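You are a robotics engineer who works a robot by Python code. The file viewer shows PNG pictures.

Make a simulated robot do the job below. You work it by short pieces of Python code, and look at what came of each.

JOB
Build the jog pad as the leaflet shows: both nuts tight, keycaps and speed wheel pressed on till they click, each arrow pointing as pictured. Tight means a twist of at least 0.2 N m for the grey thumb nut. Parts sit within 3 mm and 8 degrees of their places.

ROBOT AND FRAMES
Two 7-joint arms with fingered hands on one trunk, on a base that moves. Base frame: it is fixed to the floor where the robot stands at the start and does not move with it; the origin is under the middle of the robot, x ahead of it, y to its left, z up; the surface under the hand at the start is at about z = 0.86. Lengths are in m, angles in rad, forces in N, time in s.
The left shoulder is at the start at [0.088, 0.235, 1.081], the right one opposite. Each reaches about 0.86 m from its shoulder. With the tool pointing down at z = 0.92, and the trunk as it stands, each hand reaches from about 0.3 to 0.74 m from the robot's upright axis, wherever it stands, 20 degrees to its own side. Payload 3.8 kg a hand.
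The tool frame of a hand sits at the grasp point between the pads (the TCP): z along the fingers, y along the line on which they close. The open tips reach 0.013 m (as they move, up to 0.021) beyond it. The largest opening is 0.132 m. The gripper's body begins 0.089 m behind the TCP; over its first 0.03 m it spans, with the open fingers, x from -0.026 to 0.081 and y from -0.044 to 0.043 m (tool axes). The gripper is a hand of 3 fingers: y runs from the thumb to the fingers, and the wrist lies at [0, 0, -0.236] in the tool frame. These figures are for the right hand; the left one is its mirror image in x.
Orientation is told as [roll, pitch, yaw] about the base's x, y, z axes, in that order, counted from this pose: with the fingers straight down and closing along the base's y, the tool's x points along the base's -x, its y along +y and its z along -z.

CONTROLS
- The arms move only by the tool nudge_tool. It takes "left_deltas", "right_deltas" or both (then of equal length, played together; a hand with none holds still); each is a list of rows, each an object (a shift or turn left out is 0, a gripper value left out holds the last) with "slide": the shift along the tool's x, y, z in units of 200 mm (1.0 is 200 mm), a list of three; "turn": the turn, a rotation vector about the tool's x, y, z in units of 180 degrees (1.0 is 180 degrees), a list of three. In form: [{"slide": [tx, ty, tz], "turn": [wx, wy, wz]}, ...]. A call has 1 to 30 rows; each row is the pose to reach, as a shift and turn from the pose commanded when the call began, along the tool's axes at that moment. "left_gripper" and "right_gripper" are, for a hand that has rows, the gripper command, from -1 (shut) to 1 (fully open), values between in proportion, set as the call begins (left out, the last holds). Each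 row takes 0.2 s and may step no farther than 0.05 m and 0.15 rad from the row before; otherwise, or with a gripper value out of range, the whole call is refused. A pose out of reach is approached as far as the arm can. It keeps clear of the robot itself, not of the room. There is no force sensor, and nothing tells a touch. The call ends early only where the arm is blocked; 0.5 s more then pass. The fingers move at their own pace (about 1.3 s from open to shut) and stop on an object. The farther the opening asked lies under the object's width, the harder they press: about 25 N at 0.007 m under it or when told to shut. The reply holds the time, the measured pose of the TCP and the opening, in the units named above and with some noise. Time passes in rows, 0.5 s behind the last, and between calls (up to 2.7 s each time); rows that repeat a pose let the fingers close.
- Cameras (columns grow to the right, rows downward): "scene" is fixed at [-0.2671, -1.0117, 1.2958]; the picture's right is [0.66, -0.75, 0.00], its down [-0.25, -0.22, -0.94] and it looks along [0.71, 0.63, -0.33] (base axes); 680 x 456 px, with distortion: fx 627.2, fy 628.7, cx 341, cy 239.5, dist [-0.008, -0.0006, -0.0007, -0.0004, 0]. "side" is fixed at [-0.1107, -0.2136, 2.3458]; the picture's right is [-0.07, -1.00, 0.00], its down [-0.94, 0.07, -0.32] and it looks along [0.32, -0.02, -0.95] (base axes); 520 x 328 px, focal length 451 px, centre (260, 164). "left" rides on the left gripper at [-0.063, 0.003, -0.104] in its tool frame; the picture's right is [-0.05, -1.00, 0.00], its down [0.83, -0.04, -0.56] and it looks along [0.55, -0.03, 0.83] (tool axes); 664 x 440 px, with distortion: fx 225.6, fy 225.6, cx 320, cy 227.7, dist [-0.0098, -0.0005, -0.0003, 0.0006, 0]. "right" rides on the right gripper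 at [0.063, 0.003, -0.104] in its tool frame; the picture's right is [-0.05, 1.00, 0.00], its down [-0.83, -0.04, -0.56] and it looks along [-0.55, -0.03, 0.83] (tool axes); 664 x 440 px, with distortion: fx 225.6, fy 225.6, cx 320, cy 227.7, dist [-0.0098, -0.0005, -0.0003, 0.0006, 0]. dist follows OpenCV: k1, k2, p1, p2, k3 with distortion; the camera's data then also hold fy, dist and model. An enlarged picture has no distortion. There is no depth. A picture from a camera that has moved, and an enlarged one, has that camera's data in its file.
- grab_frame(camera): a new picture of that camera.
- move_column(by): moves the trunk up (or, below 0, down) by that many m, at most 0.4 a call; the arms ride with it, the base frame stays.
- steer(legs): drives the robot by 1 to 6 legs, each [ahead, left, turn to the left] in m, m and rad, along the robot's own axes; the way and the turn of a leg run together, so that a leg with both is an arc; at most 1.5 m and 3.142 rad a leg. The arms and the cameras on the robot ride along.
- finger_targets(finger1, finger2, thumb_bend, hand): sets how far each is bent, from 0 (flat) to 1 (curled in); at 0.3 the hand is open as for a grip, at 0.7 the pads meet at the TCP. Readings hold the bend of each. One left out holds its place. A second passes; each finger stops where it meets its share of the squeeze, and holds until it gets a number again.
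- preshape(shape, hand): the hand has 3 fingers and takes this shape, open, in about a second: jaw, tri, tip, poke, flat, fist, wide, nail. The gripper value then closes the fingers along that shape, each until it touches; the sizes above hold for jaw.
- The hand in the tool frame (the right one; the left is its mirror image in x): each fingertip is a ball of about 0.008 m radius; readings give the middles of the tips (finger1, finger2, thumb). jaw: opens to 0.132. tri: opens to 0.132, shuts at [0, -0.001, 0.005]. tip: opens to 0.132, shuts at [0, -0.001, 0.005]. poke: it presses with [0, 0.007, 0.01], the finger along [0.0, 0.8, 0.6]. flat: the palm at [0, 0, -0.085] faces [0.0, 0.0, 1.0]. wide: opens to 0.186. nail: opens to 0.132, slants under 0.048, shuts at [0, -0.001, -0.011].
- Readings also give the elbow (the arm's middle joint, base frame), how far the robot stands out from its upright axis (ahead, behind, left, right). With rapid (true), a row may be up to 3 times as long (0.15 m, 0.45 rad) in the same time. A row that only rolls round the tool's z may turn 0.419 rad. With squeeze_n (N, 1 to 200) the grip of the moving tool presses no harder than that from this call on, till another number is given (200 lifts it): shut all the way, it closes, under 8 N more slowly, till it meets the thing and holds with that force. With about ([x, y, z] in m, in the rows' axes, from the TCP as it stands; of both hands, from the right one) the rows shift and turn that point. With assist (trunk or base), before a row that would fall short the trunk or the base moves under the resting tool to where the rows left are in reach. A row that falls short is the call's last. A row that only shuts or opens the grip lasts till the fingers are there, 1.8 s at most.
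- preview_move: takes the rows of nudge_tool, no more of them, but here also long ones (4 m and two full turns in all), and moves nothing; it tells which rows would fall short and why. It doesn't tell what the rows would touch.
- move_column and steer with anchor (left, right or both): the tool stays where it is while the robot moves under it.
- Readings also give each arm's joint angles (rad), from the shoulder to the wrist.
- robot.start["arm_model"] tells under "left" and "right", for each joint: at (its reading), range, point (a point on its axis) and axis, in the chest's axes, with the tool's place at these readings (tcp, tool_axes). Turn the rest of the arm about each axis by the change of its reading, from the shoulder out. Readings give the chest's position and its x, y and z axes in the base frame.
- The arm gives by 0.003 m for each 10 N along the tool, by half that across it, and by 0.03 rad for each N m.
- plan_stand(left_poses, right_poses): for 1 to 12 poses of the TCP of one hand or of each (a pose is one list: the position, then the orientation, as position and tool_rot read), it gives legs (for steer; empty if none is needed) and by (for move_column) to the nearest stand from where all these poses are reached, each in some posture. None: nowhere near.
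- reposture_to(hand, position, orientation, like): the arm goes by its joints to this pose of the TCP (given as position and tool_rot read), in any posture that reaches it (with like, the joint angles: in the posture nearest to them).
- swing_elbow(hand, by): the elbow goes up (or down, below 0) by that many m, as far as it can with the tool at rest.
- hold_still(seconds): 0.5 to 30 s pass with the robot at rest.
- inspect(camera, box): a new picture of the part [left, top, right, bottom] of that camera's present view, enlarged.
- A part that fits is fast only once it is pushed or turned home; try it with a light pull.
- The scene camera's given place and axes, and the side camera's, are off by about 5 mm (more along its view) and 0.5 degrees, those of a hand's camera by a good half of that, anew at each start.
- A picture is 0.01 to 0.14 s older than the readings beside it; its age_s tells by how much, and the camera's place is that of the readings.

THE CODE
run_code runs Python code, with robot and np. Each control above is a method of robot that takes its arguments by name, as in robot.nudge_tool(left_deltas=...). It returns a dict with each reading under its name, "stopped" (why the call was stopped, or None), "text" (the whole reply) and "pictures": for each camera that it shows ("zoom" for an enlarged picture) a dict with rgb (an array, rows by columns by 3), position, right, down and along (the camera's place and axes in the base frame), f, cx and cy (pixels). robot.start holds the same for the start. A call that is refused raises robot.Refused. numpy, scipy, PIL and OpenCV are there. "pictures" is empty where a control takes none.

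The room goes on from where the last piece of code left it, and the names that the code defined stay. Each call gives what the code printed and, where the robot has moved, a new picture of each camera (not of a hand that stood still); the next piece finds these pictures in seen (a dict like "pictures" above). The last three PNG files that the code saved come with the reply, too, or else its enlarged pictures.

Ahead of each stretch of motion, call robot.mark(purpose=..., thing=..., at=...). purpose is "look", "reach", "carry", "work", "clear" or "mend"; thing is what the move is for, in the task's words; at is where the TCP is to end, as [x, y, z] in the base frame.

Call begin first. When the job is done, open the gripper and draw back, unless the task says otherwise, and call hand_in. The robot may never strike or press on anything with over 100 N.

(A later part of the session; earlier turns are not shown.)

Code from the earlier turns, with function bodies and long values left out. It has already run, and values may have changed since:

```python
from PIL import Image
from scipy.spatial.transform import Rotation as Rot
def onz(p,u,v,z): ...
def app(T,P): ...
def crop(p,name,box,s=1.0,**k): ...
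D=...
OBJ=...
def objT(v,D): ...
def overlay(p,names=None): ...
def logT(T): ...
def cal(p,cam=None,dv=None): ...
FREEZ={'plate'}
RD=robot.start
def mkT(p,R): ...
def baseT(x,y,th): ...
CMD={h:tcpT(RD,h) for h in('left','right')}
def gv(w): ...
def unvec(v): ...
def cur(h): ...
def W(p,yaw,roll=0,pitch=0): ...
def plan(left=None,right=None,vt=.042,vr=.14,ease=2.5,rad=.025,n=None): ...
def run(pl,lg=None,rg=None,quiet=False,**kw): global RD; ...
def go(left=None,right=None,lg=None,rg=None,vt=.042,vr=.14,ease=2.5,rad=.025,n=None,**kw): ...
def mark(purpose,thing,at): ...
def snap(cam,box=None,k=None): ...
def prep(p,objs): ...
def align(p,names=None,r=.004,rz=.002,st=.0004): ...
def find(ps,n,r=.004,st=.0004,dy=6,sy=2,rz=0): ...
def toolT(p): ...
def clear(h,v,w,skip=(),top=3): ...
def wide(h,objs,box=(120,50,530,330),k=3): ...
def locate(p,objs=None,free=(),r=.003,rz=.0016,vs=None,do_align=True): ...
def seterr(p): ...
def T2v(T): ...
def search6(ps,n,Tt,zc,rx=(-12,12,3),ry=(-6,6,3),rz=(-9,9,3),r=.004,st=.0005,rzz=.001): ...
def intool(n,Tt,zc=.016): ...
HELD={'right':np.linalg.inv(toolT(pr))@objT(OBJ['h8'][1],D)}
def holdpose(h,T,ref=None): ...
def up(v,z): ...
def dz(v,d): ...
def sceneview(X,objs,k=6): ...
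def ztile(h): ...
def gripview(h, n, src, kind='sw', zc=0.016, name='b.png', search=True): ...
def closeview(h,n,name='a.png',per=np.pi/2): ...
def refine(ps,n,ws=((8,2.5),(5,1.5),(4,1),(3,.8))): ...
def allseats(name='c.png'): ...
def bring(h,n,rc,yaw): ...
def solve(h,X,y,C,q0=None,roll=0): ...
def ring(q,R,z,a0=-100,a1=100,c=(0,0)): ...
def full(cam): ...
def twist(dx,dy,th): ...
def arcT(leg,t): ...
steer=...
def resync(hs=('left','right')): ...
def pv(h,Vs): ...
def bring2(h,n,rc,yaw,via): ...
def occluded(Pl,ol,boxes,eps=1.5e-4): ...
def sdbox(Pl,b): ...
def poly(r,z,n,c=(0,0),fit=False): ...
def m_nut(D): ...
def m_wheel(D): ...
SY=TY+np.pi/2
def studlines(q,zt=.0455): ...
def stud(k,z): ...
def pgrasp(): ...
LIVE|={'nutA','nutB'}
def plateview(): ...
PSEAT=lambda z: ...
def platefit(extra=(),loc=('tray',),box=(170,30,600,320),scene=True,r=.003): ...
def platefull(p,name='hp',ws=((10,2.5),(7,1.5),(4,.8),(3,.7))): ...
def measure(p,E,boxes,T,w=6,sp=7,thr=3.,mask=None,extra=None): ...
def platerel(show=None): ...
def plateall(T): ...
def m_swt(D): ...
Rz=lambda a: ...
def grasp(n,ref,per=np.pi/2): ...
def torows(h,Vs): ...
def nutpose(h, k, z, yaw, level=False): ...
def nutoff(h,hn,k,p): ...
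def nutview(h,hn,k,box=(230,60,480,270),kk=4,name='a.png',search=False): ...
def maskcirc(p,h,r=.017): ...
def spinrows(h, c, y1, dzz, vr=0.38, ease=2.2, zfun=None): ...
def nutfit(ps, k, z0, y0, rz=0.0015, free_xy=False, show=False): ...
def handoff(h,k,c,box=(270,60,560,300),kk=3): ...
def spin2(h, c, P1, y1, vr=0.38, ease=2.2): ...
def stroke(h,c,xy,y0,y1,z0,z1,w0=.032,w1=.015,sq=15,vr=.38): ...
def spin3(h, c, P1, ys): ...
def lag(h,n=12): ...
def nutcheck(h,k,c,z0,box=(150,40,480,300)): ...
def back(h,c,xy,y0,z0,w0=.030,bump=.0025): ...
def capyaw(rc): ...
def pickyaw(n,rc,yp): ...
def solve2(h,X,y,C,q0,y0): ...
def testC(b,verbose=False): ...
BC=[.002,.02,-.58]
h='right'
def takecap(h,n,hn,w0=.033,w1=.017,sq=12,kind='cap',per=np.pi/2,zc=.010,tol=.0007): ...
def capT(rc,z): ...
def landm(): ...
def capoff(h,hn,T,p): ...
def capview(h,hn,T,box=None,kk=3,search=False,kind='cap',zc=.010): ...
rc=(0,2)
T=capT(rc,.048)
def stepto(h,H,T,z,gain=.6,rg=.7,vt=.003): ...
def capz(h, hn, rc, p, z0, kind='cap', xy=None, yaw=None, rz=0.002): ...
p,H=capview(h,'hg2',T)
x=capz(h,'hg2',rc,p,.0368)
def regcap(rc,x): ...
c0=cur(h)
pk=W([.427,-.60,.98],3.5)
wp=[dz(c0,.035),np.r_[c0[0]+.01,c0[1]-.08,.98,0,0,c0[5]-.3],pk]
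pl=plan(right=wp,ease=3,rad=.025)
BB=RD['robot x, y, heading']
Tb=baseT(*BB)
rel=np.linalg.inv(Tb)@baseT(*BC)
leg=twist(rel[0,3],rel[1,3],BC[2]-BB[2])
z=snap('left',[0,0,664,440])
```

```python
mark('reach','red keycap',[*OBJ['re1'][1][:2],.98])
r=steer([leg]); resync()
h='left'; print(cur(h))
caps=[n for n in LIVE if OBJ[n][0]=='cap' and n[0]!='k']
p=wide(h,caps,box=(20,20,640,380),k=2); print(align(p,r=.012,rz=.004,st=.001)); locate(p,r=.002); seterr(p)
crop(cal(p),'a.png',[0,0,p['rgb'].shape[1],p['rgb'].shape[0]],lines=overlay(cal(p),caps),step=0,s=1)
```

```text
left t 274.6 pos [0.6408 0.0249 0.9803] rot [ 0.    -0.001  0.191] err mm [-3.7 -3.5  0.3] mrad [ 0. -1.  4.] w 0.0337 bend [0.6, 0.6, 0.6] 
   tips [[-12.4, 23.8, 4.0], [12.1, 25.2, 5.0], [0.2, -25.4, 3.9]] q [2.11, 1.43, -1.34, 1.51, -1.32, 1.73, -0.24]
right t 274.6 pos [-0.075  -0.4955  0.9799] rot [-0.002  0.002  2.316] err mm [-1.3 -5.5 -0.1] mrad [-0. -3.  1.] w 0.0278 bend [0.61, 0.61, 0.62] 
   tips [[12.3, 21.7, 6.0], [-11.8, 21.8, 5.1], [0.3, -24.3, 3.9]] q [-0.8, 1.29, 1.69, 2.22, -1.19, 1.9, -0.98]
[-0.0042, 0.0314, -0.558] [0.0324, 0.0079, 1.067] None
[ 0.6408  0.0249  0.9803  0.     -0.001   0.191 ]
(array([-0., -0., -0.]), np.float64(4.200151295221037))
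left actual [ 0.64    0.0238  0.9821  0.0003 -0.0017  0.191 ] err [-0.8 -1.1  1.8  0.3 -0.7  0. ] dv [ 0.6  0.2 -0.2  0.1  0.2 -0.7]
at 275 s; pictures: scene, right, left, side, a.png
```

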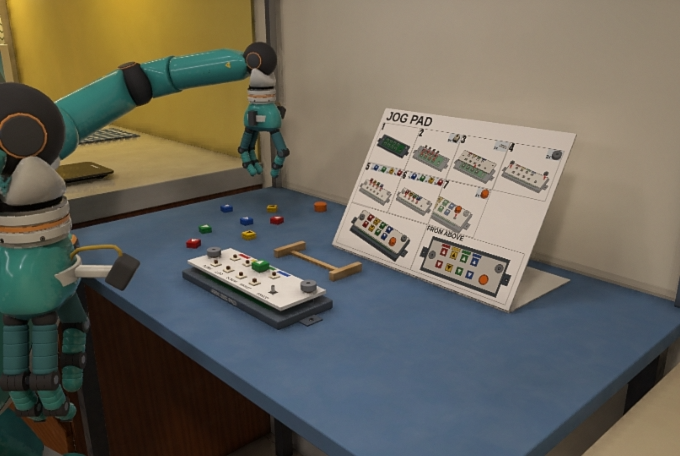

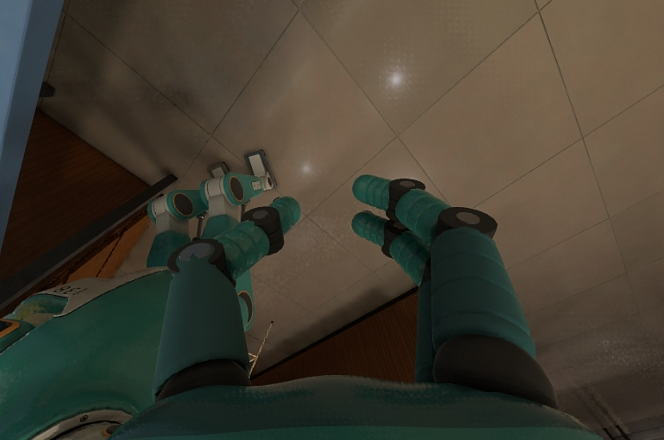

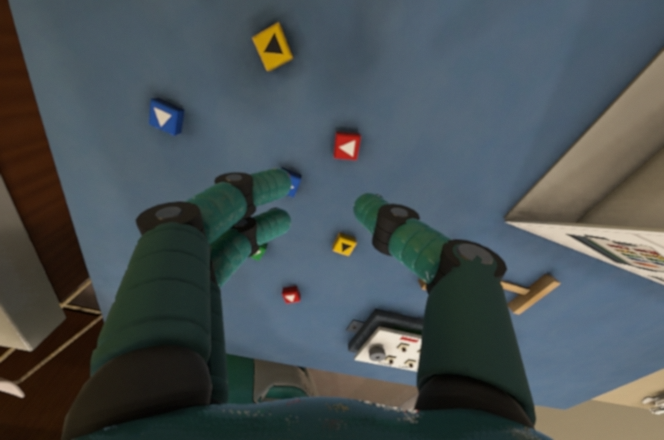

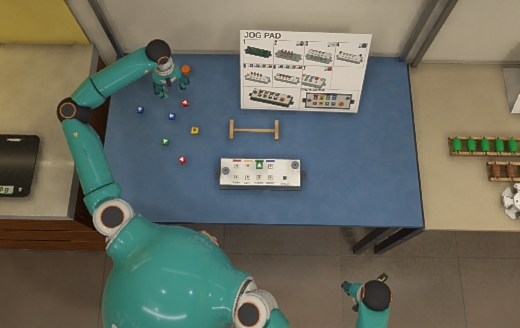

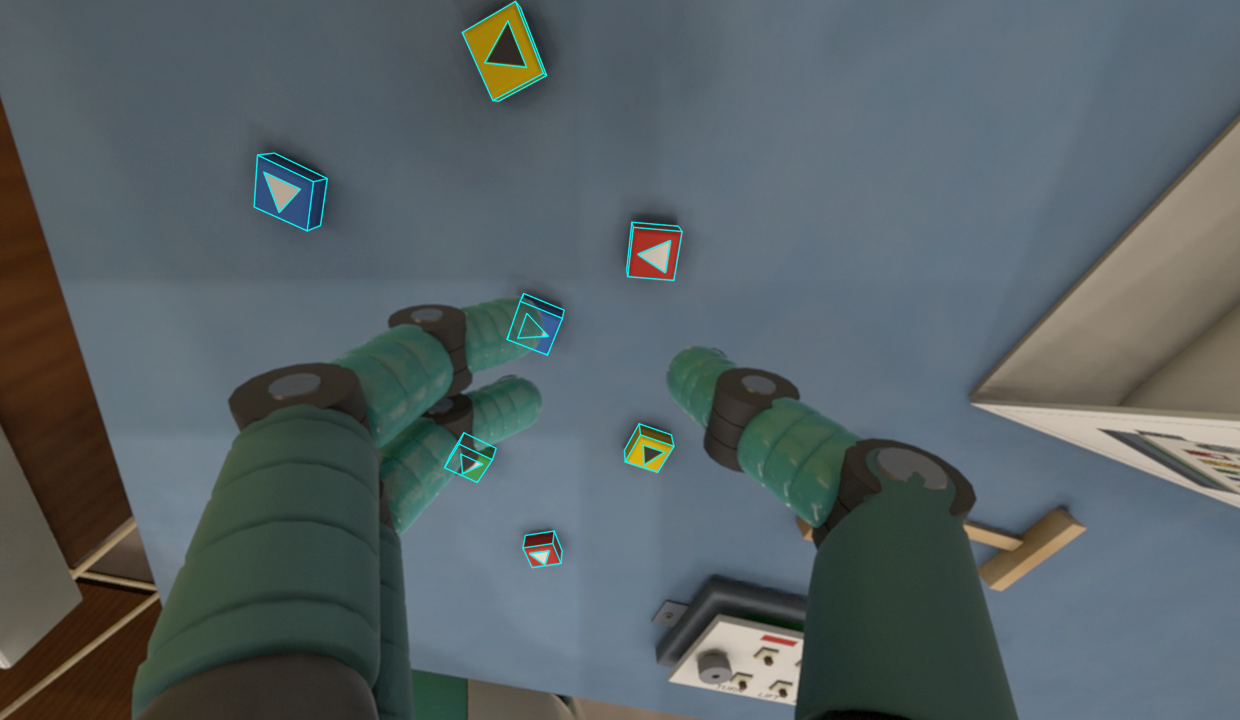

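```python
def still(n):
    v0=OBJ[n][1].copy(); zs=sceneview(objT(v0,D)[:3,3]+[0,0,.006],[n]); d,q=find([zs],n,r=.004,st=.0004,dy=6,sy=3); OBJ[n][1]=v0
    print(n,'scene check: shift',(d*1e3).round(1),'contrast',round(q,1)); return np.abs(d[:2]).max()<.002 and q>1.6
def reachcap(h,n,yp,thing,lift=None,w=.034,zc=.945,e=None,kind='cap',per=np.pi/2):
    k=dict(left='lg',right='rg')[h]; g=grasp(n,yp,per); c0=cur(h); e=ELEFT if e is None else e
    tg=g-e+[0,0,.0012,0,0,0]; print(n,'yaw',np.degrees(g[5]).round(1),'clear',clear(h,g,w,skip=(n,)))
    if lift: wp=[dz(c0,.022),np.r_[c0[:2]*.9+tg[:2]*.1,zc,c0[3:5],c0[5]+(tg[5]-c0[5])*.1],np.r_[tg[:2],zc-.012,tg[3:]],dz(tg,.012),tg]
    else: wp=[dz(tg,.035),dz(tg,.012),tg]
    pl=plan(**{h:wp},ease=3.5,rad=.03); V=pl[h]
    # slow last centimetre
    i=np.where(V[:,2]>tg[2]+.012)[0][-1]; V=np.r_[V[:i+1],[dz(tg,.007),dz(tg,.002),tg]]
    if lift: V=np.r_[[c0],V]
    t=robot.preview_move(**{h+'_deltas':torows(h,V[:30])})['text']
    if 'every row' not in t: print(t); return None
    if lift: mark('clear',lift,dz(c0,.03))
    mark('reach',thing,g); return run({h:V},**{k:w}),g
def closecap(h,n,hn,w1=.017,sq=12,kind='cap',per=np.pi/2,zc=.010):
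    k=dict(left='lg',right='rg')[h]
    zz,g,d=closeview(h,n,per=per)
    if np.abs(d[:3]).max()>.004: print('FAR OFF'); return None
    a=cur(h)
    if abs(d[0])>.0007 or abs(d[1])>.0012 or abs(d[2])>.0008:
        a=a+np.r_[CMD[h][:3,:3]@(d[:3]*[.7,.7,.85]),0,0,0]; go(**{h:[a]},n=1,quiet=True)
    go(**{h:[a],k:w1},n=1,squeeze_n=sq); LIVE.discard(n)
    src=np.linalg.inv(unvec(g))@objT(OBJ[n][1],D)
    return gripview(h,hn,src,kind=kind,zc=zc,name='b.png')
ELEFT=np.array([-.0006,-.0015,.0016,0,0,0])
n='re1'; rc=(0,0); still(n)
o=reachcap(h,n,pickyaw(n,rc,SY-np.pi),'red keycap')
if o: zz=closecap(h,n,'hr1')
```

```text
re1 scene check: shift [ 0.   0.   0.  52.4] contrast 1.6
re1 yaw 9.5 clear [(-0.1, 'table'), (16.6, 'bl1/F'), (43.2, 'ye1/F')]
left t 276.2 pos [0.6524 0.0046 0.8754] rot [0.031 0.    0.158] err mm [ 1.3  0.5 -0.1] mrad [-0. -0. -7.] w 0.0337 bend [0.6, 0.6, 0.6] 
   tips [[-12.4, 23.8, 4.0], [12.1, 25.2, 5.0], [0.2, -25.4, 3.9]] q [1.94, 1.34, -1.38, 1.5, -1.41, 1.55, -0.25]
left actual [0.6514 0.0041 0.8769 0.0314 0.0002 0.1609] err [ 0.4  0.   1.5 -0.   0.2 -4.1] dv [ 0.6  0.3  0.4 -0.8  0.5  0.5]
left to grasp, tool axes mm/mrad [ 1.2 -1.4  1.  -0.  -0.  -4.1]
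left t 277.9 pos [0.6501 0.0039 0.8749] rot [ 0.032 -0.001  0.16 ] err mm [-0.3  0.9  0.3] mrad [ 1. -1. -5.] w 0.0206 bend [0.65, 0.64, 0.64] 
   tips [[-12.2, 16.9, 4.9], [12.7, 17.9, 5.5], [0.1, -16.7, 2.9]] q [1.93, 1.34, -1.38, 1.51, -1.41, 1.55, -0.24]
left hr1 [np.float64(0.39)] grip point mm [-1.24  0.47  3.06], yaw/tilt-y/tilt-x deg [86.5 -2.3 -3.4]
at 278 s; pictures: scene, left, side, a.png, b.png
```

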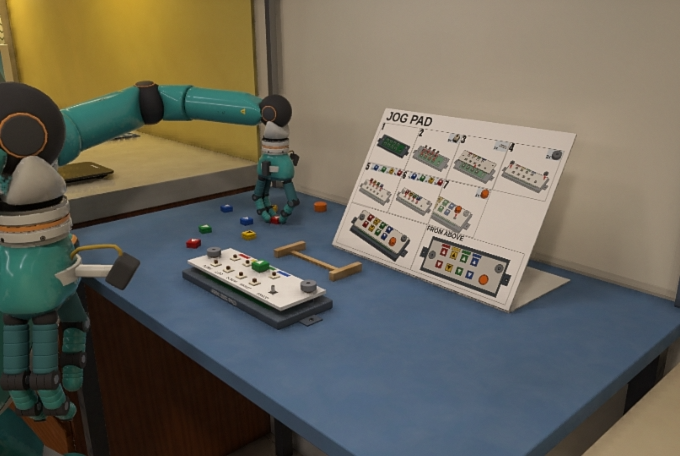

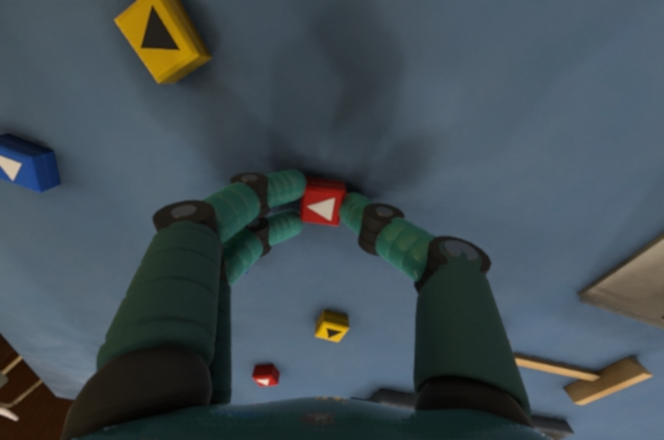

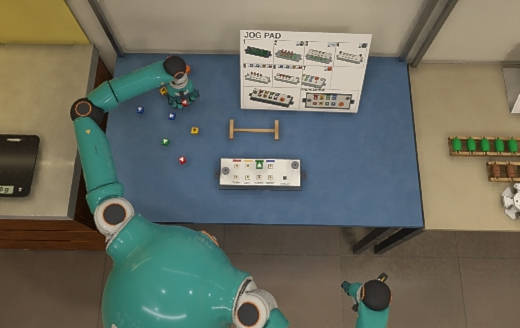

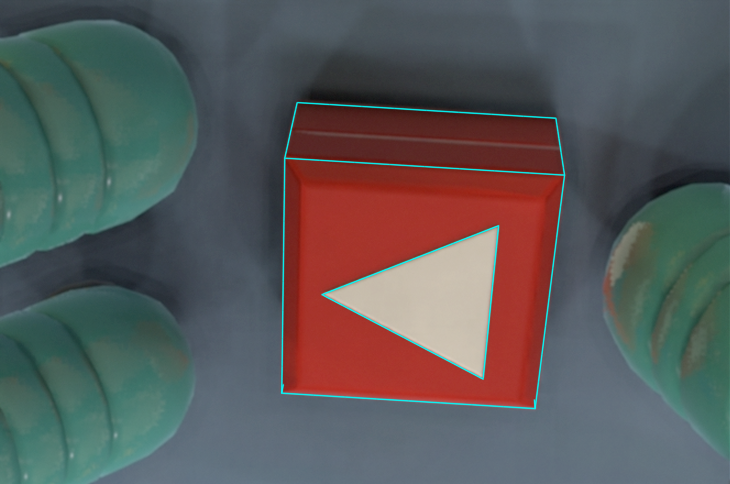

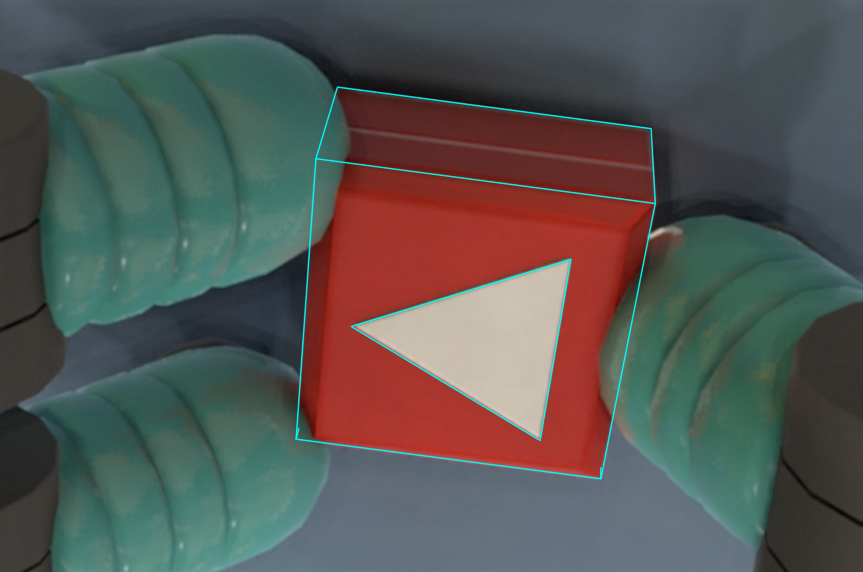

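```python
def capview(h,hn,T,box=None,kk=3,search=False,kind='cap',zc=.010,scene=True,lm=None):
    box=box or (130,30,520,310); lm=lm or landm()
    p=wide(h,lm,box=box,k=kk); maskcirc(p,h); locate(p,r=.003); seterr(p)
    zz=snap(h,ztile(h)); prep(zz,[hn]); zz['dv']=p['dv'].copy(); zz['sig']=2; Tt=toolT(p)
    OBJ[hn]=[kind,T2v(Tt@HELD[h])]
    if search: search6([zz],hn,Tt,zc,rx=(-6,6,3),ry=(-3,3,3),rz=(-6,6,3),r=.0025,st=.00025,rzz=0)
    s=refine([zz],hn,ws=((10,3),(8,2),(5,1.2),(4,.8),(3,.7))); print(' ',s[1],intool(hn,Tt,zc))
    HELD[h]=np.linalg.inv(Tt)@objT(OBJ[hn][1],D); H=capoff(h,hn,T,p)
    ims=[crop(cal(zz),None,[60,10,600,440],s=1.1,step=0,lines=overlay(cal(zz),[hn]))]
    if scene:
        zs=sceneview(H[:3,3]+[0,0,.004],[hn]); ims.append(crop(cal(zs),None,[220,125,460,335],s=2.3,step=0,lines=overlay(cal(zs),[hn]))); p['zs']=zs
    hh=min(i.shape[0] for i in ims); Image.fromarray(np.hstack([i[:hh] for i in ims])).save('b.png')
    crop(cal(p),'a.png',[0,0,p['rgb'].shape[1],p['rgb'].shape[0]],lines=overlay(cal(p),lm+[hn]),step=0,s=.65); return p,H
def carrycap(h,hn,rc,yp,thing,e=None,zc=.942,z=.047):
    T=capT(rc,z); tg=holdpose(h,T,yp); tg-=ELEFT if e is None else e; c0=cur(h)
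    wp=[dz(c0,.02),np.r_[c0[:2]*.8+tg[:2]*.2,zc,c0[3:5],c0[5]+(tg[5]-c0[5])*.25],np.r_[tg[:2],zc,tg[3:]],tg]
    pl=plan(**{h:wp},ease=3.5,rad=.025); print(len(pl[h]),'rows; min clearance',min(clear(h,v,.02,top=1)[0] for v in pl[h][2:]))
    t=robot.preview_move(**{h+'_deltas':torows(h,pl[h][:30])})['text']
    if 'every row' not in t: print(t); return None
    mark('carry',thing,holdpose(h,capT(rc,.036),yp)); run(pl); return T
T=carrycap(h,'hr1',rc,SY-np.pi,'red keycap')
if T is not None: p,H=capview(h,'hr1',T,search=True)
```

```text
17 rows; min clearance (10.4, 'plate/T')
left t 281.6 pos [ 0.3841 -0.1688  0.9216] rot [ 0.059  0.038 -1.606] err mm [-1.8  1.   1.8] mrad [-2.  1. -4.] w 0.0199 bend [0.65, 0.64, 0.64] 
   tips [[-12.2, 16.9, 4.9], [12.7, 17.9, 5.5], [0.6, -16.6, 3.6]] q [2.15, 0.83, -1.28, 1.91, -1.38, 1.66, -1.06]
left actual [ 0.3831 -0.1701  0.9221  0.0596  0.0402 -1.6038] err [-2.8 -0.2  2.2 -0.5  0.3 -1.4] dv [-0.4 -0.7 -0.7 -2.5 -1.4 -1. ]
  [np.float64(0.33)] grip point mm [-1.08  0.42  4.25], yaw/tilt-y/tilt-x deg [85.6 -0.2 -2.5]
hr1 bottom off mm [-1.96  1.83] height 46.46 rot deg [ 2.06 -0.98 -1.06]
at 282 s; pictures: scene, left, side, b.png, a.png
```

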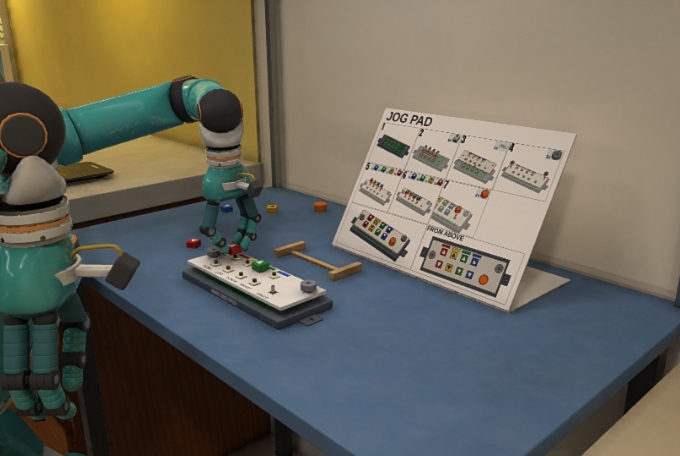

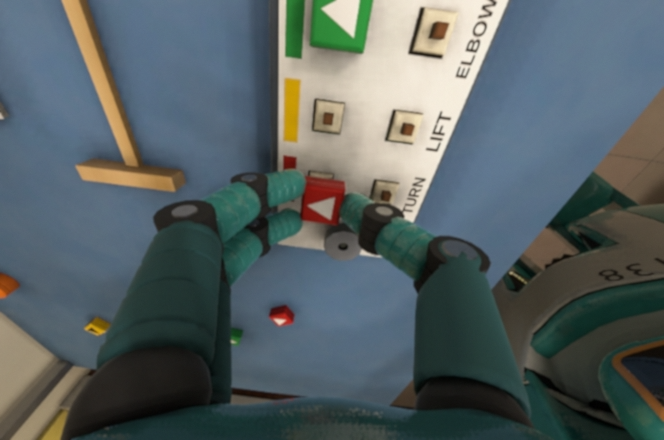

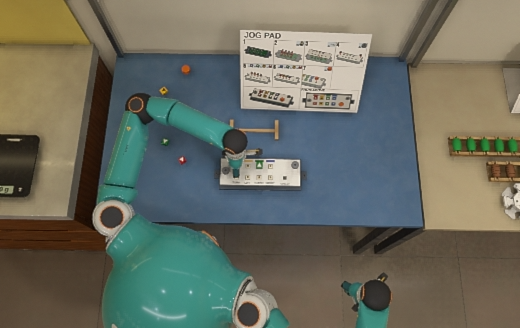

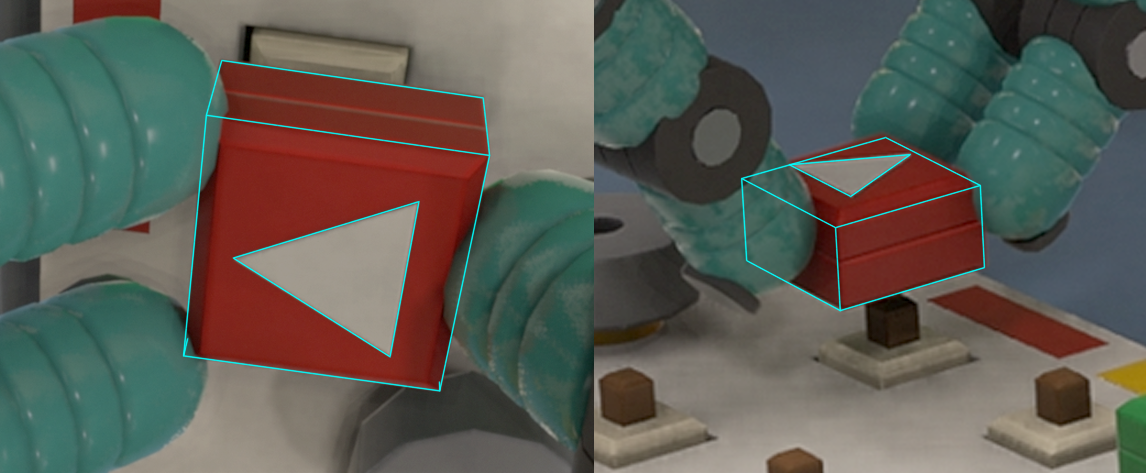

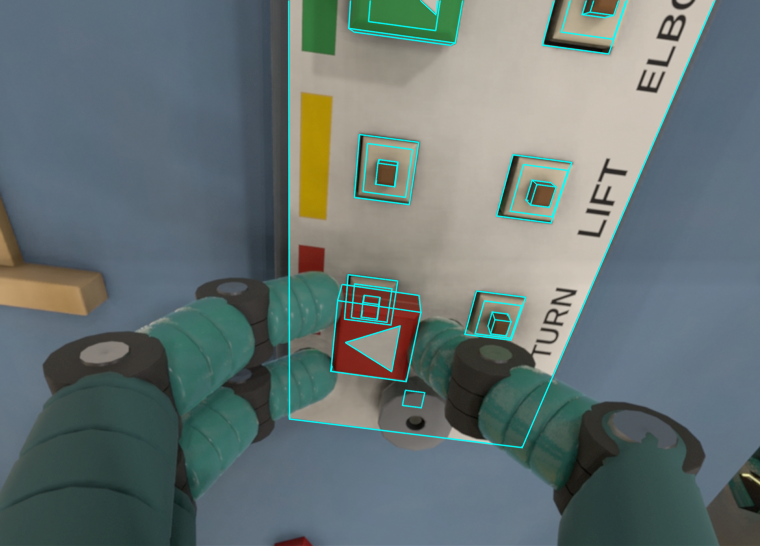

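```python
go(left=[stepto(h,H,T,.0435,gain=.65,rg=.85)],vt=.003,vr=.02,ease=1.5)
p,H=capview(h,'hr1',T)
```

```text
left t 282.5 pos [ 0.3879 -0.1705  0.9189] rot [ 0.051  0.009 -1.588] err mm [0.6 0.1 2. ] mrad [-0. -5. -1.] w 0.0199 bend [0.65, 0.64, 0.64] 
   tips [[-12.2, 16.9, 4.9], [12.7, 17.9, 5.5], [0.6, -16.6, 3.6]] q [2.13, 0.86, -1.27, 1.92, -1.4, 1.63, -1.05]
left actual [ 0.3867 -0.1715  0.9191  0.0497  0.0103 -1.584 ] err [-0.6 -0.9  2.3  3.3  1.2  2.9] dv [-1.6  0.8  0.  -3.3 -0.9 -1.4]
  [np.float64(0.48)] grip point mm [-0.98  0.42  4.47], yaw/tilt-y/tilt-x deg [85.5 -0.1 -2.2]
hr1 bottom off mm [1.55 0.15] height 43.31 rot deg [ 0.51 -0.65  0.02]
at 283 s; pictures: scene, left, side, b.png, a.png
```

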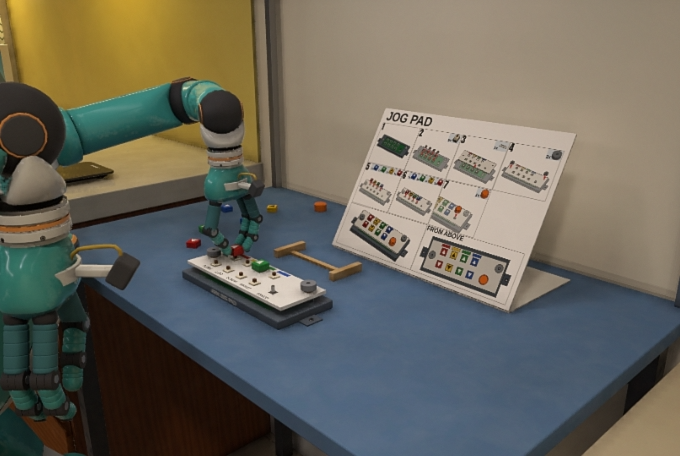

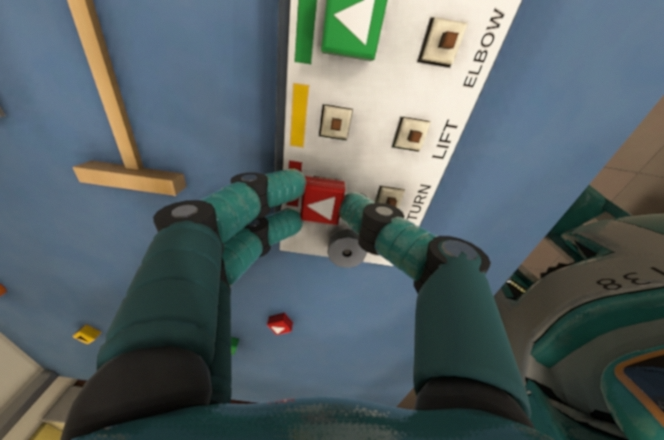

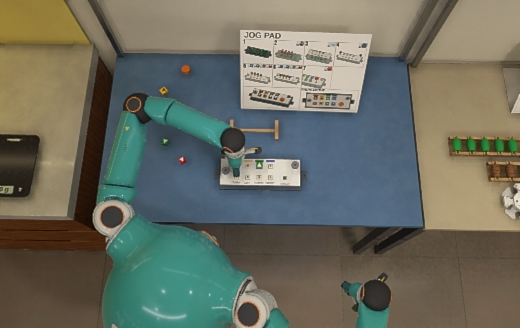

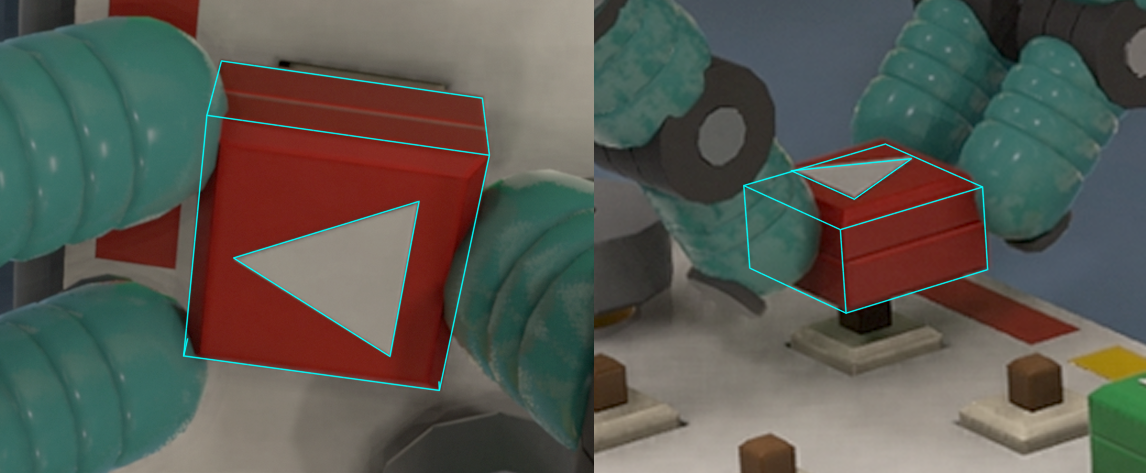

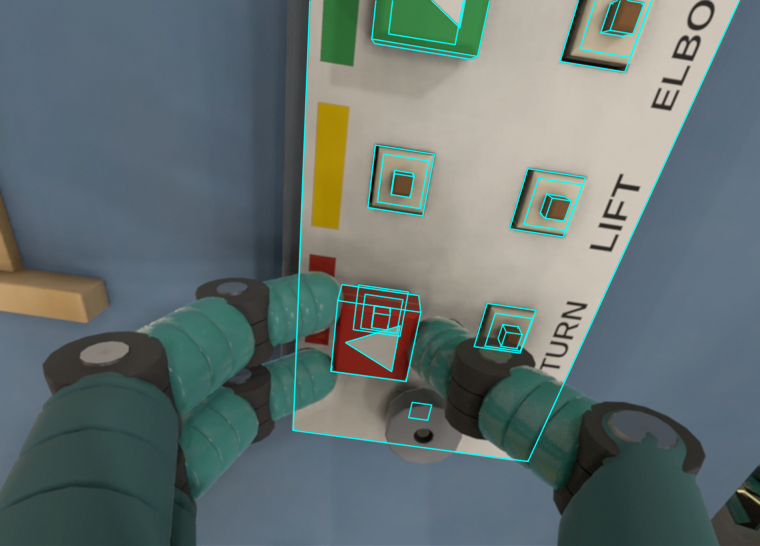

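```python
go(left=[stepto(h,H,T,.0429,gain=.7,rg=0)],n=2)
p,H=capview(h,'hr1',T,scene=False)
def presscap(h,hn,rc,H,T,thing,gain=.5,zp=.0298,zpull=.0386):
    v=stepto(h,H,T,.0375,gain=gain,rg=0); b=stepto(h,H,T,zp,gain=gain,rg=0); c0=cur(h)
    a=v.copy(); a[2]=c0[2]-.001
    V=np.array([a]+[up(v,z) for z in np.linspace(a[2],b[2],7)[1:]]+[b]); mark('work',thing,up(v,v[2]-.0015))
    run({h:V}); p,H2=capview(h,hn,T); x=capz(h,hn,rc,p,.0362,rz=.003); return p,x,up(v,v[2]-.0375+zpull)
if np.abs((H-T)[:2,3]).max()<.0007:
    p,x,vp=presscap(h,'hr1',rc,H,T,'red keycap')
```

```text
left t 283.0 pos [ 0.387  -0.1705  0.9172] rot [ 0.051  0.009 -1.588] err mm [0.8 0.2 0.7] mrad [-0. -5. -1.] w 0.0199 bend [0.65, 0.64, 0.64] 
   tips [[-12.2, 16.9, 4.9], [12.7, 17.9, 5.5], [0.6, -16.6, 3.6]] q [2.13, 0.86, -1.27, 1.93, -1.4, 1.63, -1.05]
left actual [ 0.3859 -0.1707  0.9192  0.0497  0.0086 -1.5839] err [-0.3  0.1  2.7  3.3 -0.5  3.1] dv [ 0.4 -0.4 -1.2 -1.5  0.3 -0.9]
  [np.float64(0.44)] grip point mm [-1.06  0.43  4.34], yaw/tilt-y/tilt-x deg [85.6 -0.3 -2.2]
hr1 bottom off mm [0.8  0.84] height 43.49 rot deg [ 0.22 -0.67  0.09]
at 283 s; pictures: scene, side, b.png, a.png
```

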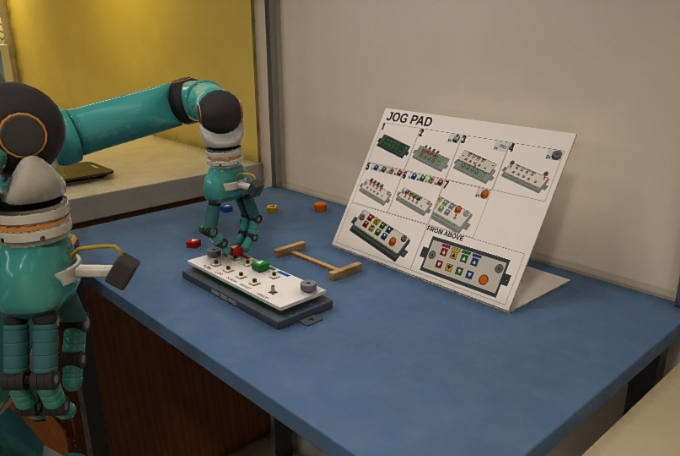

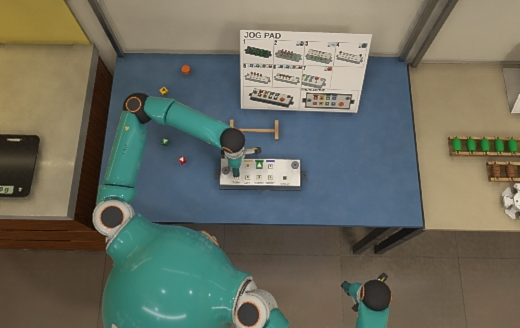

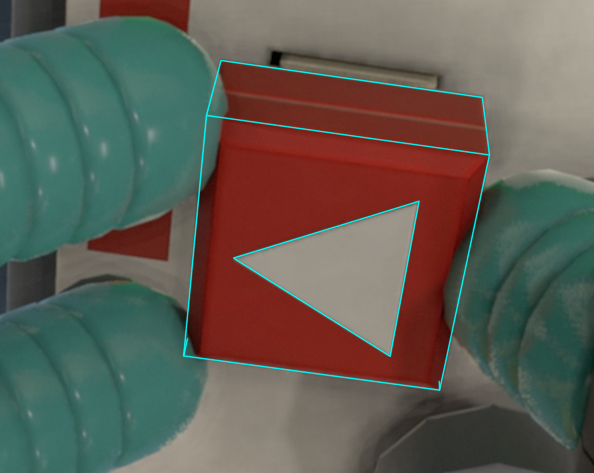

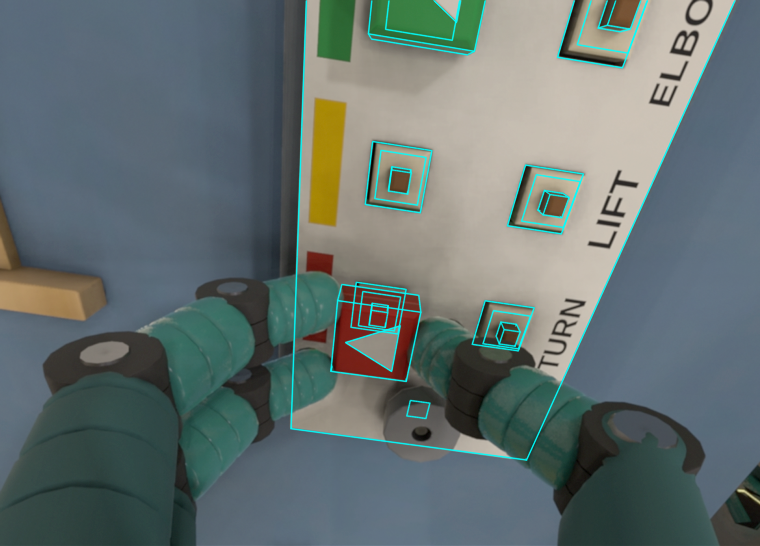

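```python
v=stepto(h,H,T,.0385,gain=.8,rg=0); c0=cur(h)
V=np.array([up(v,c0[2]-.0002)]+[up(v,z) for z in np.linspace(c0[2]-.0002,v[2],4)[1:]])
run({h:V}); p,H=capview(h,'hr1',T); x=capz(h,'hr1',rc,p,.039,rz=.004)
```

```text
left t 284.0 pos [ 0.3851 -0.1716  0.9132] rot [ 0.051  0.008 -1.584] err mm [-0.5 -0.2  1.7] mrad [-1. -5.  3.] w 0.0199 bend [0.65, 0.64, 0.64] 
   tips [[-12.2, 16.9, 4.9], [12.7, 17.9, 5.5], [-0.6, -17.8, 4.2]] q [2.12, 0.85, -1.28, 1.93, -1.41, 1.62, -1.04]
left actual [ 0.3855 -0.1714  0.9144  0.0503  0.009  -1.5843] err [-0.1 -0.   2.9  3.9 -0.   2.6] dv [-0.3 -1.2  0.3 -1.6 -0.5 -1. ]
  [np.float64(0.52)] grip point mm [-1.02  0.26  4.41], yaw/tilt-y/tilt-x deg [85.8  0.4 -1.7]
hr1 bottom off mm [0.35 0.23] height 38.63 rot deg [ 0.9  -1.23  0.26]
  on stem: z 38.44 dyaw 0.8 dxy [0.12 0.25] | hand z 53.03 cmd 50.1
at 284 s; pictures: scene, left, side, b.png, a.png
```

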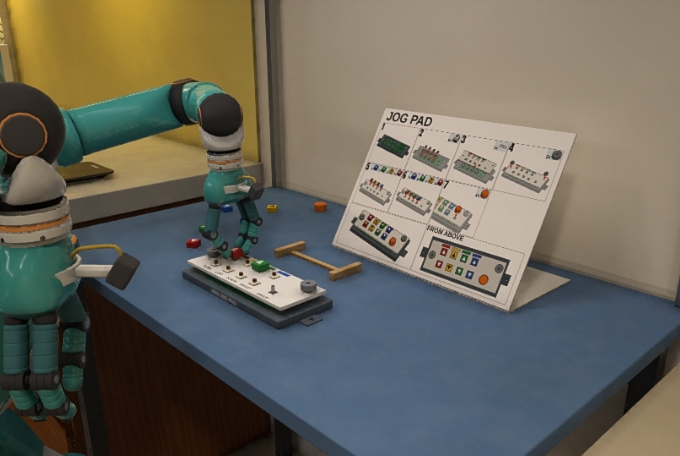

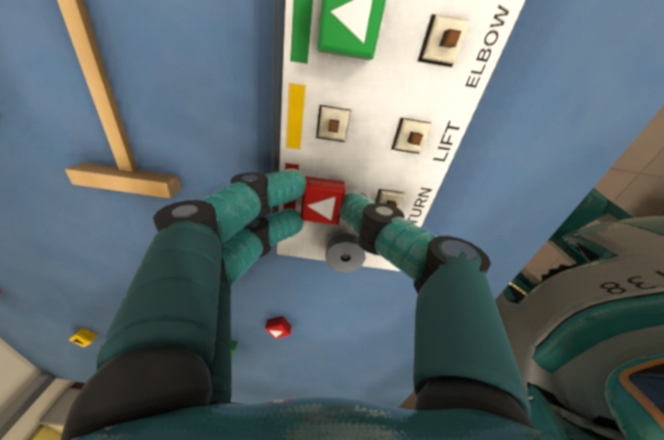

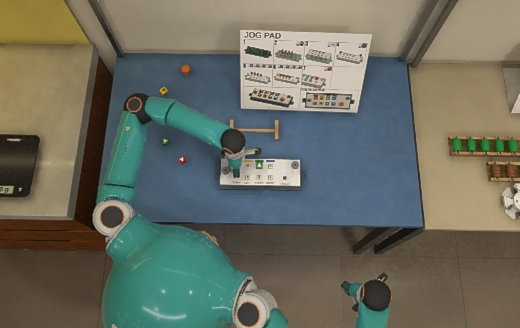

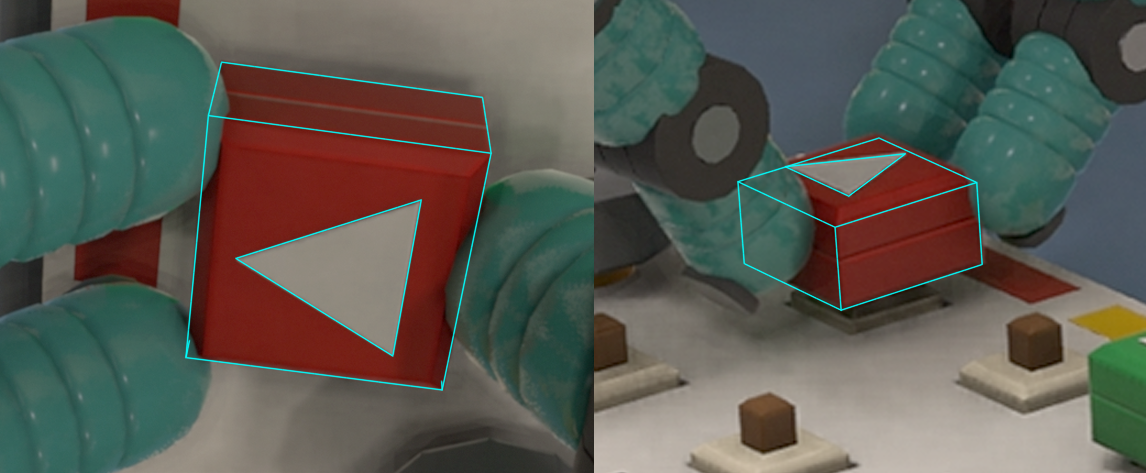

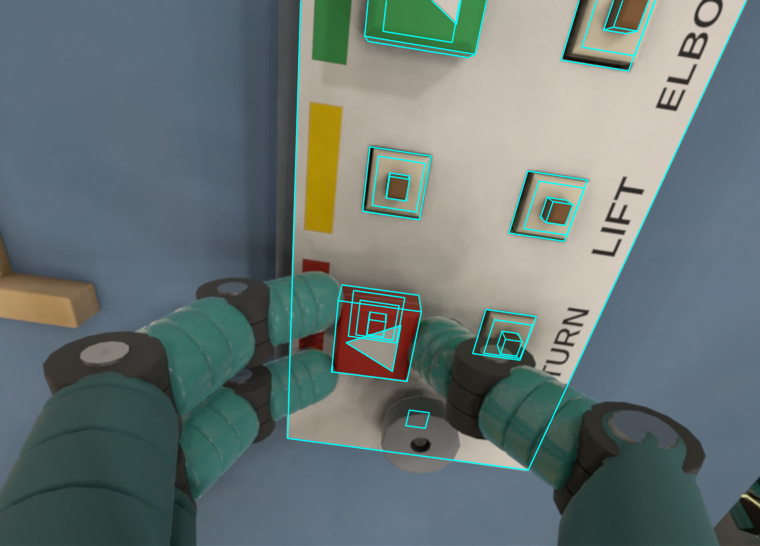

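```python
def presspull(h,hn,rc,v,z,thing,zp=.0055,zu=.0027,z_home=.036,pre=None):
    # v: commanded pose at which the part's bottom is at height z with no load
    home=dz(v,z_home-z); c0=cur(h); top=c0 if pre is None else pre[-1]
    n=int(np.ceil((top[2]-home[2]+zp)/.0023)); rows=[up(home,zz_) for zz_ in np.linspace(top[2],home[2]-zp,n+1)[1:]]
    V=np.array(([] if pre is None else list(pre))+rows+[rows[-1],dz(home,-zp/2),dz(home,.0005),dz(home,zu)])
    mark('work',thing,home); run({h:V})
    g0=app(HELD[h],[0,0,.01])[2]; p,H=capview(h,hn,T); x=capz(h,hn,rc,p,.0372,rz=.003)
    print('  slid in grip mm',round((app(HELD[h],[0,0,.01])[2]-g0)*1e3,2)); return p,H,x
p,H,x=presspull(h,'hr1',rc,cur(h),.0385,'red keycap')
```

```text
left t 286.1 pos [ 0.3853 -0.1708  0.9114] rot [ 0.048  0.01  -1.587] err mm [-0.3  0.6 -0.3] mrad [ 1. -2. -0.] w 0.0197 bend [0.65, 0.64, 0.64] 
   tips [[-12.2, 16.9, 4.9], [12.4, 17.6, 4.2], [-0.1, -17.5, 3.9]] q [2.12, 0.85, -1.28, 1.93, -1.41, 1.62, -1.04]
left actual [ 0.3851 -0.1715  0.9121  0.0501  0.0105 -1.5842] err [-0.5 -0.1  0.4  3.8  1.4  2.7] dv [ 0.1 -0.7 -0.3 -1.2 -0.1 -0.2]
  [np.float64(0.48)] grip point mm [-1.21  0.32  4.57], yaw/tilt-y/tilt-x deg [85.4  0.4 -2.1]
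hr1 bottom off mm [-0.13  0.01] height 36.15 rot deg [ 0.98 -0.77 -0.07]
  on stem: z 35.85 dyaw 0.3 dxy [-0.26  0.07] | hand z 50.71 cmd 50.3
  slid in grip mm 0.16
at 286 s; pictures: scene, side, b.png, a.png
```

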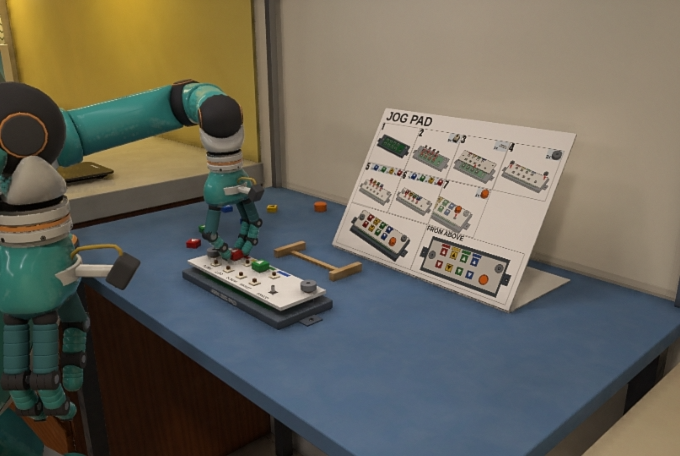

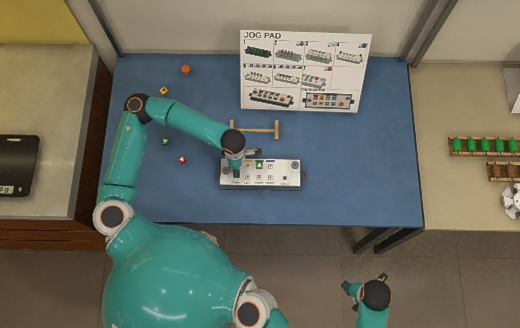

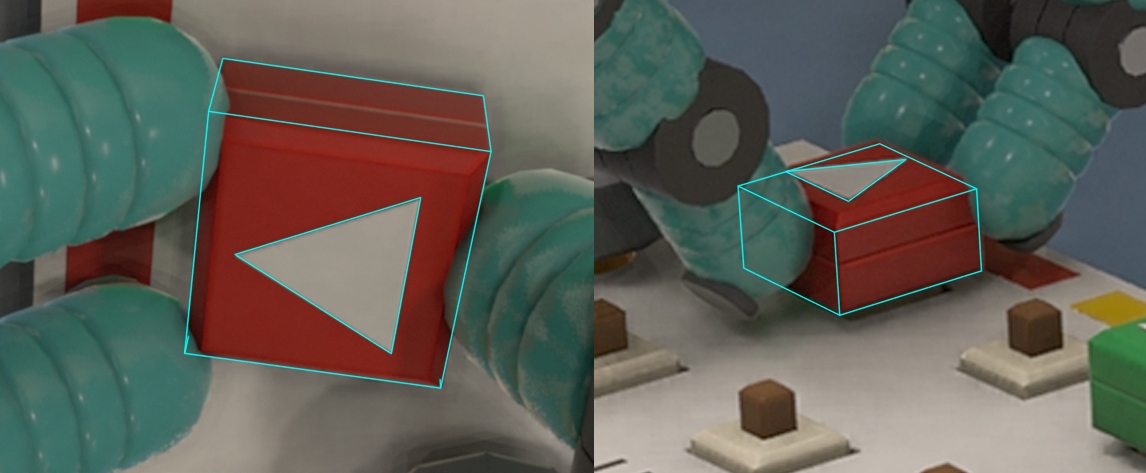

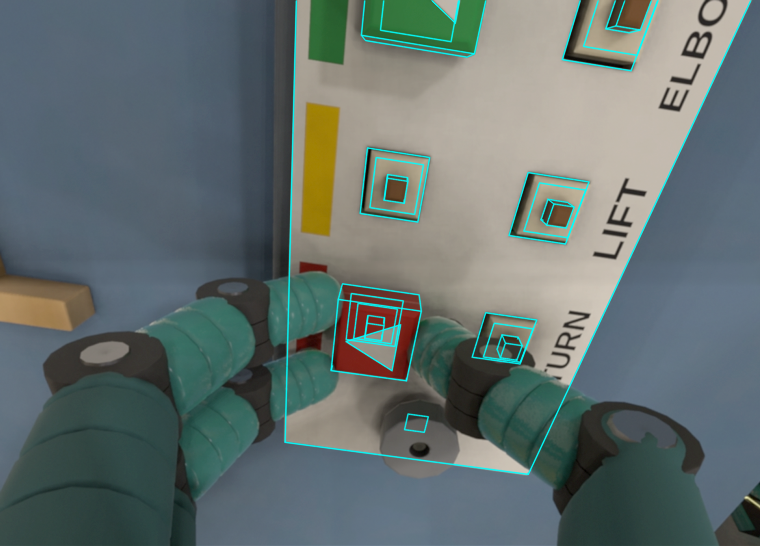

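```python
def reachcap(h,n,yp,thing,lift=None,w=.034,zc=.945,e=None,kind='cap',per=np.pi/2,hi=.0005):
    k=dict(left='lg',right='rg')[h]; g=grasp(n,yp,per); c0=cur(h); e=ELEFT if e is None else e
    tg=g-e+[0,0,hi,0,0,0]; print(n,'yaw',np.degrees(g[5]).round(1),'clear',clear(h,g,w,skip=(n,)))
    wp=[up(c0,max(c0[2]+.003,.934)),np.r_[c0[:2]*.88+tg[:2]*.12,zc,c0[3:5],c0[5]+(tg[5]-c0[5])*.1],np.r_[tg[:2],zc-.015,tg[3:]],dz(tg,.012)]
    if c0[2]>.93: wp=wp[1:]
    V=plan(**{h:wp},ease=3.2,rad=.03)[h]; V=np.r_[V[:-1],[dz(tg,.009),dz(tg,.004),dz(tg,.001),tg]]
    if lift: V=np.r_[[c0],V]
    print(len(V),'rows; min clearance on the way',min(clear(h,v,w,top=1,skip=(n,))[0] for v in V[3:-4]))
    t=robot.preview_move(**{h+'_deltas':torows(h,V[:30])})['text']
    if 'every row' not in t: print(t); return None
    mark('reach',thing,g); return run({h:V},**{k:w}),g
def closecap(h,n,hn,w1=.017,sq=12,kind='cap',per=np.pi/2,zc=.010):
    k=dict(left='lg',right='rg')[h]
    zz,g,d=closeview(h,n,per=per)
    if np.abs(d[:3]).max()>.004: print('FAR OFF'); return None
    a=cur(h)
    if abs(d[0])>.001 or abs(d[1])>.002 or abs(d[2])>.0011:
        a=a+np.r_[CMD[h][:3,:3]@(d[:3]*[.5,.5,.8]),0,0,0]; go(**{h:[a]},n=1,quiet=True)
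    go(**{h:[a],k:w1},n=1,squeeze_n=sq); LIVE.discard(n)
    src=np.linalg.inv(unvec(g))@objT(OBJ[n][1],D)
    zz=gripview(h,hn,src,kind=kind,zc=zc,name='b.png')
    # the tilt seen while the part still stands on the table mostly relaxes: keep a third of it
    dv=logT(np.linalg.inv(src)@HELD[h]); c=app(HELD[h],[0,0,zc]); R=src[:3,:3]@Rot.from_rotvec(dv[3:]*[.35,.35,1]).as_matrix(); HELD[h]=mkT(c-R@[0,0,zc]+[0,0,.0005],R)
    return zz
regcap(rc,x); ELEFT=np.array([-.0005,-.0007,.002,0,0,0])
n='ye1'; rc=(0,1); still(n)
o=reachcap(h,n,pickyaw(n,rc,SY-np.pi),'yellow keycap',lift='red keycap')
if o: zz=closecap(h,n,'hy1')
```

```text
ye1 scene check: shift [-0.4 -0.4  0.  52.4] contrast 1.5
ye1 yaw 36.6 clear [(-0.1, 'table'), (47.6, 'bl2/F'), (66.3, 'bl1/F')]
24 rows; min clearance on the way (19.4, 'table')
left t 291.9 pos [0.7067 0.0803 0.8749] rot [ 0.034 -0.002  0.636] err mm [0.2 0.8 0.5] mrad [ 3. -0. -3.] w 0.0343 bend [0.6, 0.6, 0.6] 
   tips [[-12.3, 25.4, 5.2], [11.8, 25.0, 5.2], [-0.2, -26.2, 4.4]] q [1.93, 1.42, -1.44, 1.32, -1.37, 1.54, -0.05]
left actual [ 0.7063  0.0793  0.8754  0.0324 -0.0045  0.6372] err [-0.3 -0.2  1.   1.  -4.5 -1.7] dv [-0.4 -0.4  0.   1.1 -0.4 -0.2]
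left to grasp, tool axes mm/mrad [ 0.5 -0.2 -0.5  1.   4.6 -1.6]
left t 293.1 pos [0.7068 0.0802 0.8744] rot [ 0.034 -0.002  0.636] err mm [0.3 0.7 0. ] mrad [ 3. -0. -3.] w 0.0205 bend [0.65, 0.65, 0.64] 
   tips [[-12.5, 17.5, 4.4], [11.8, 17.4, 5.3], [0.4, -17.0, 3.2]] q [1.92, 1.42, -1.44, 1.31, -1.37, 1.54, -0.05]
left hy1 [np.float64(0.56)] grip point mm [0.53 0.29 3.01], yaw/tilt-y/tilt-x deg [90.7  0.2 -3.1]
at 293 s; pictures: scene, left, side, a.png, b.png
```

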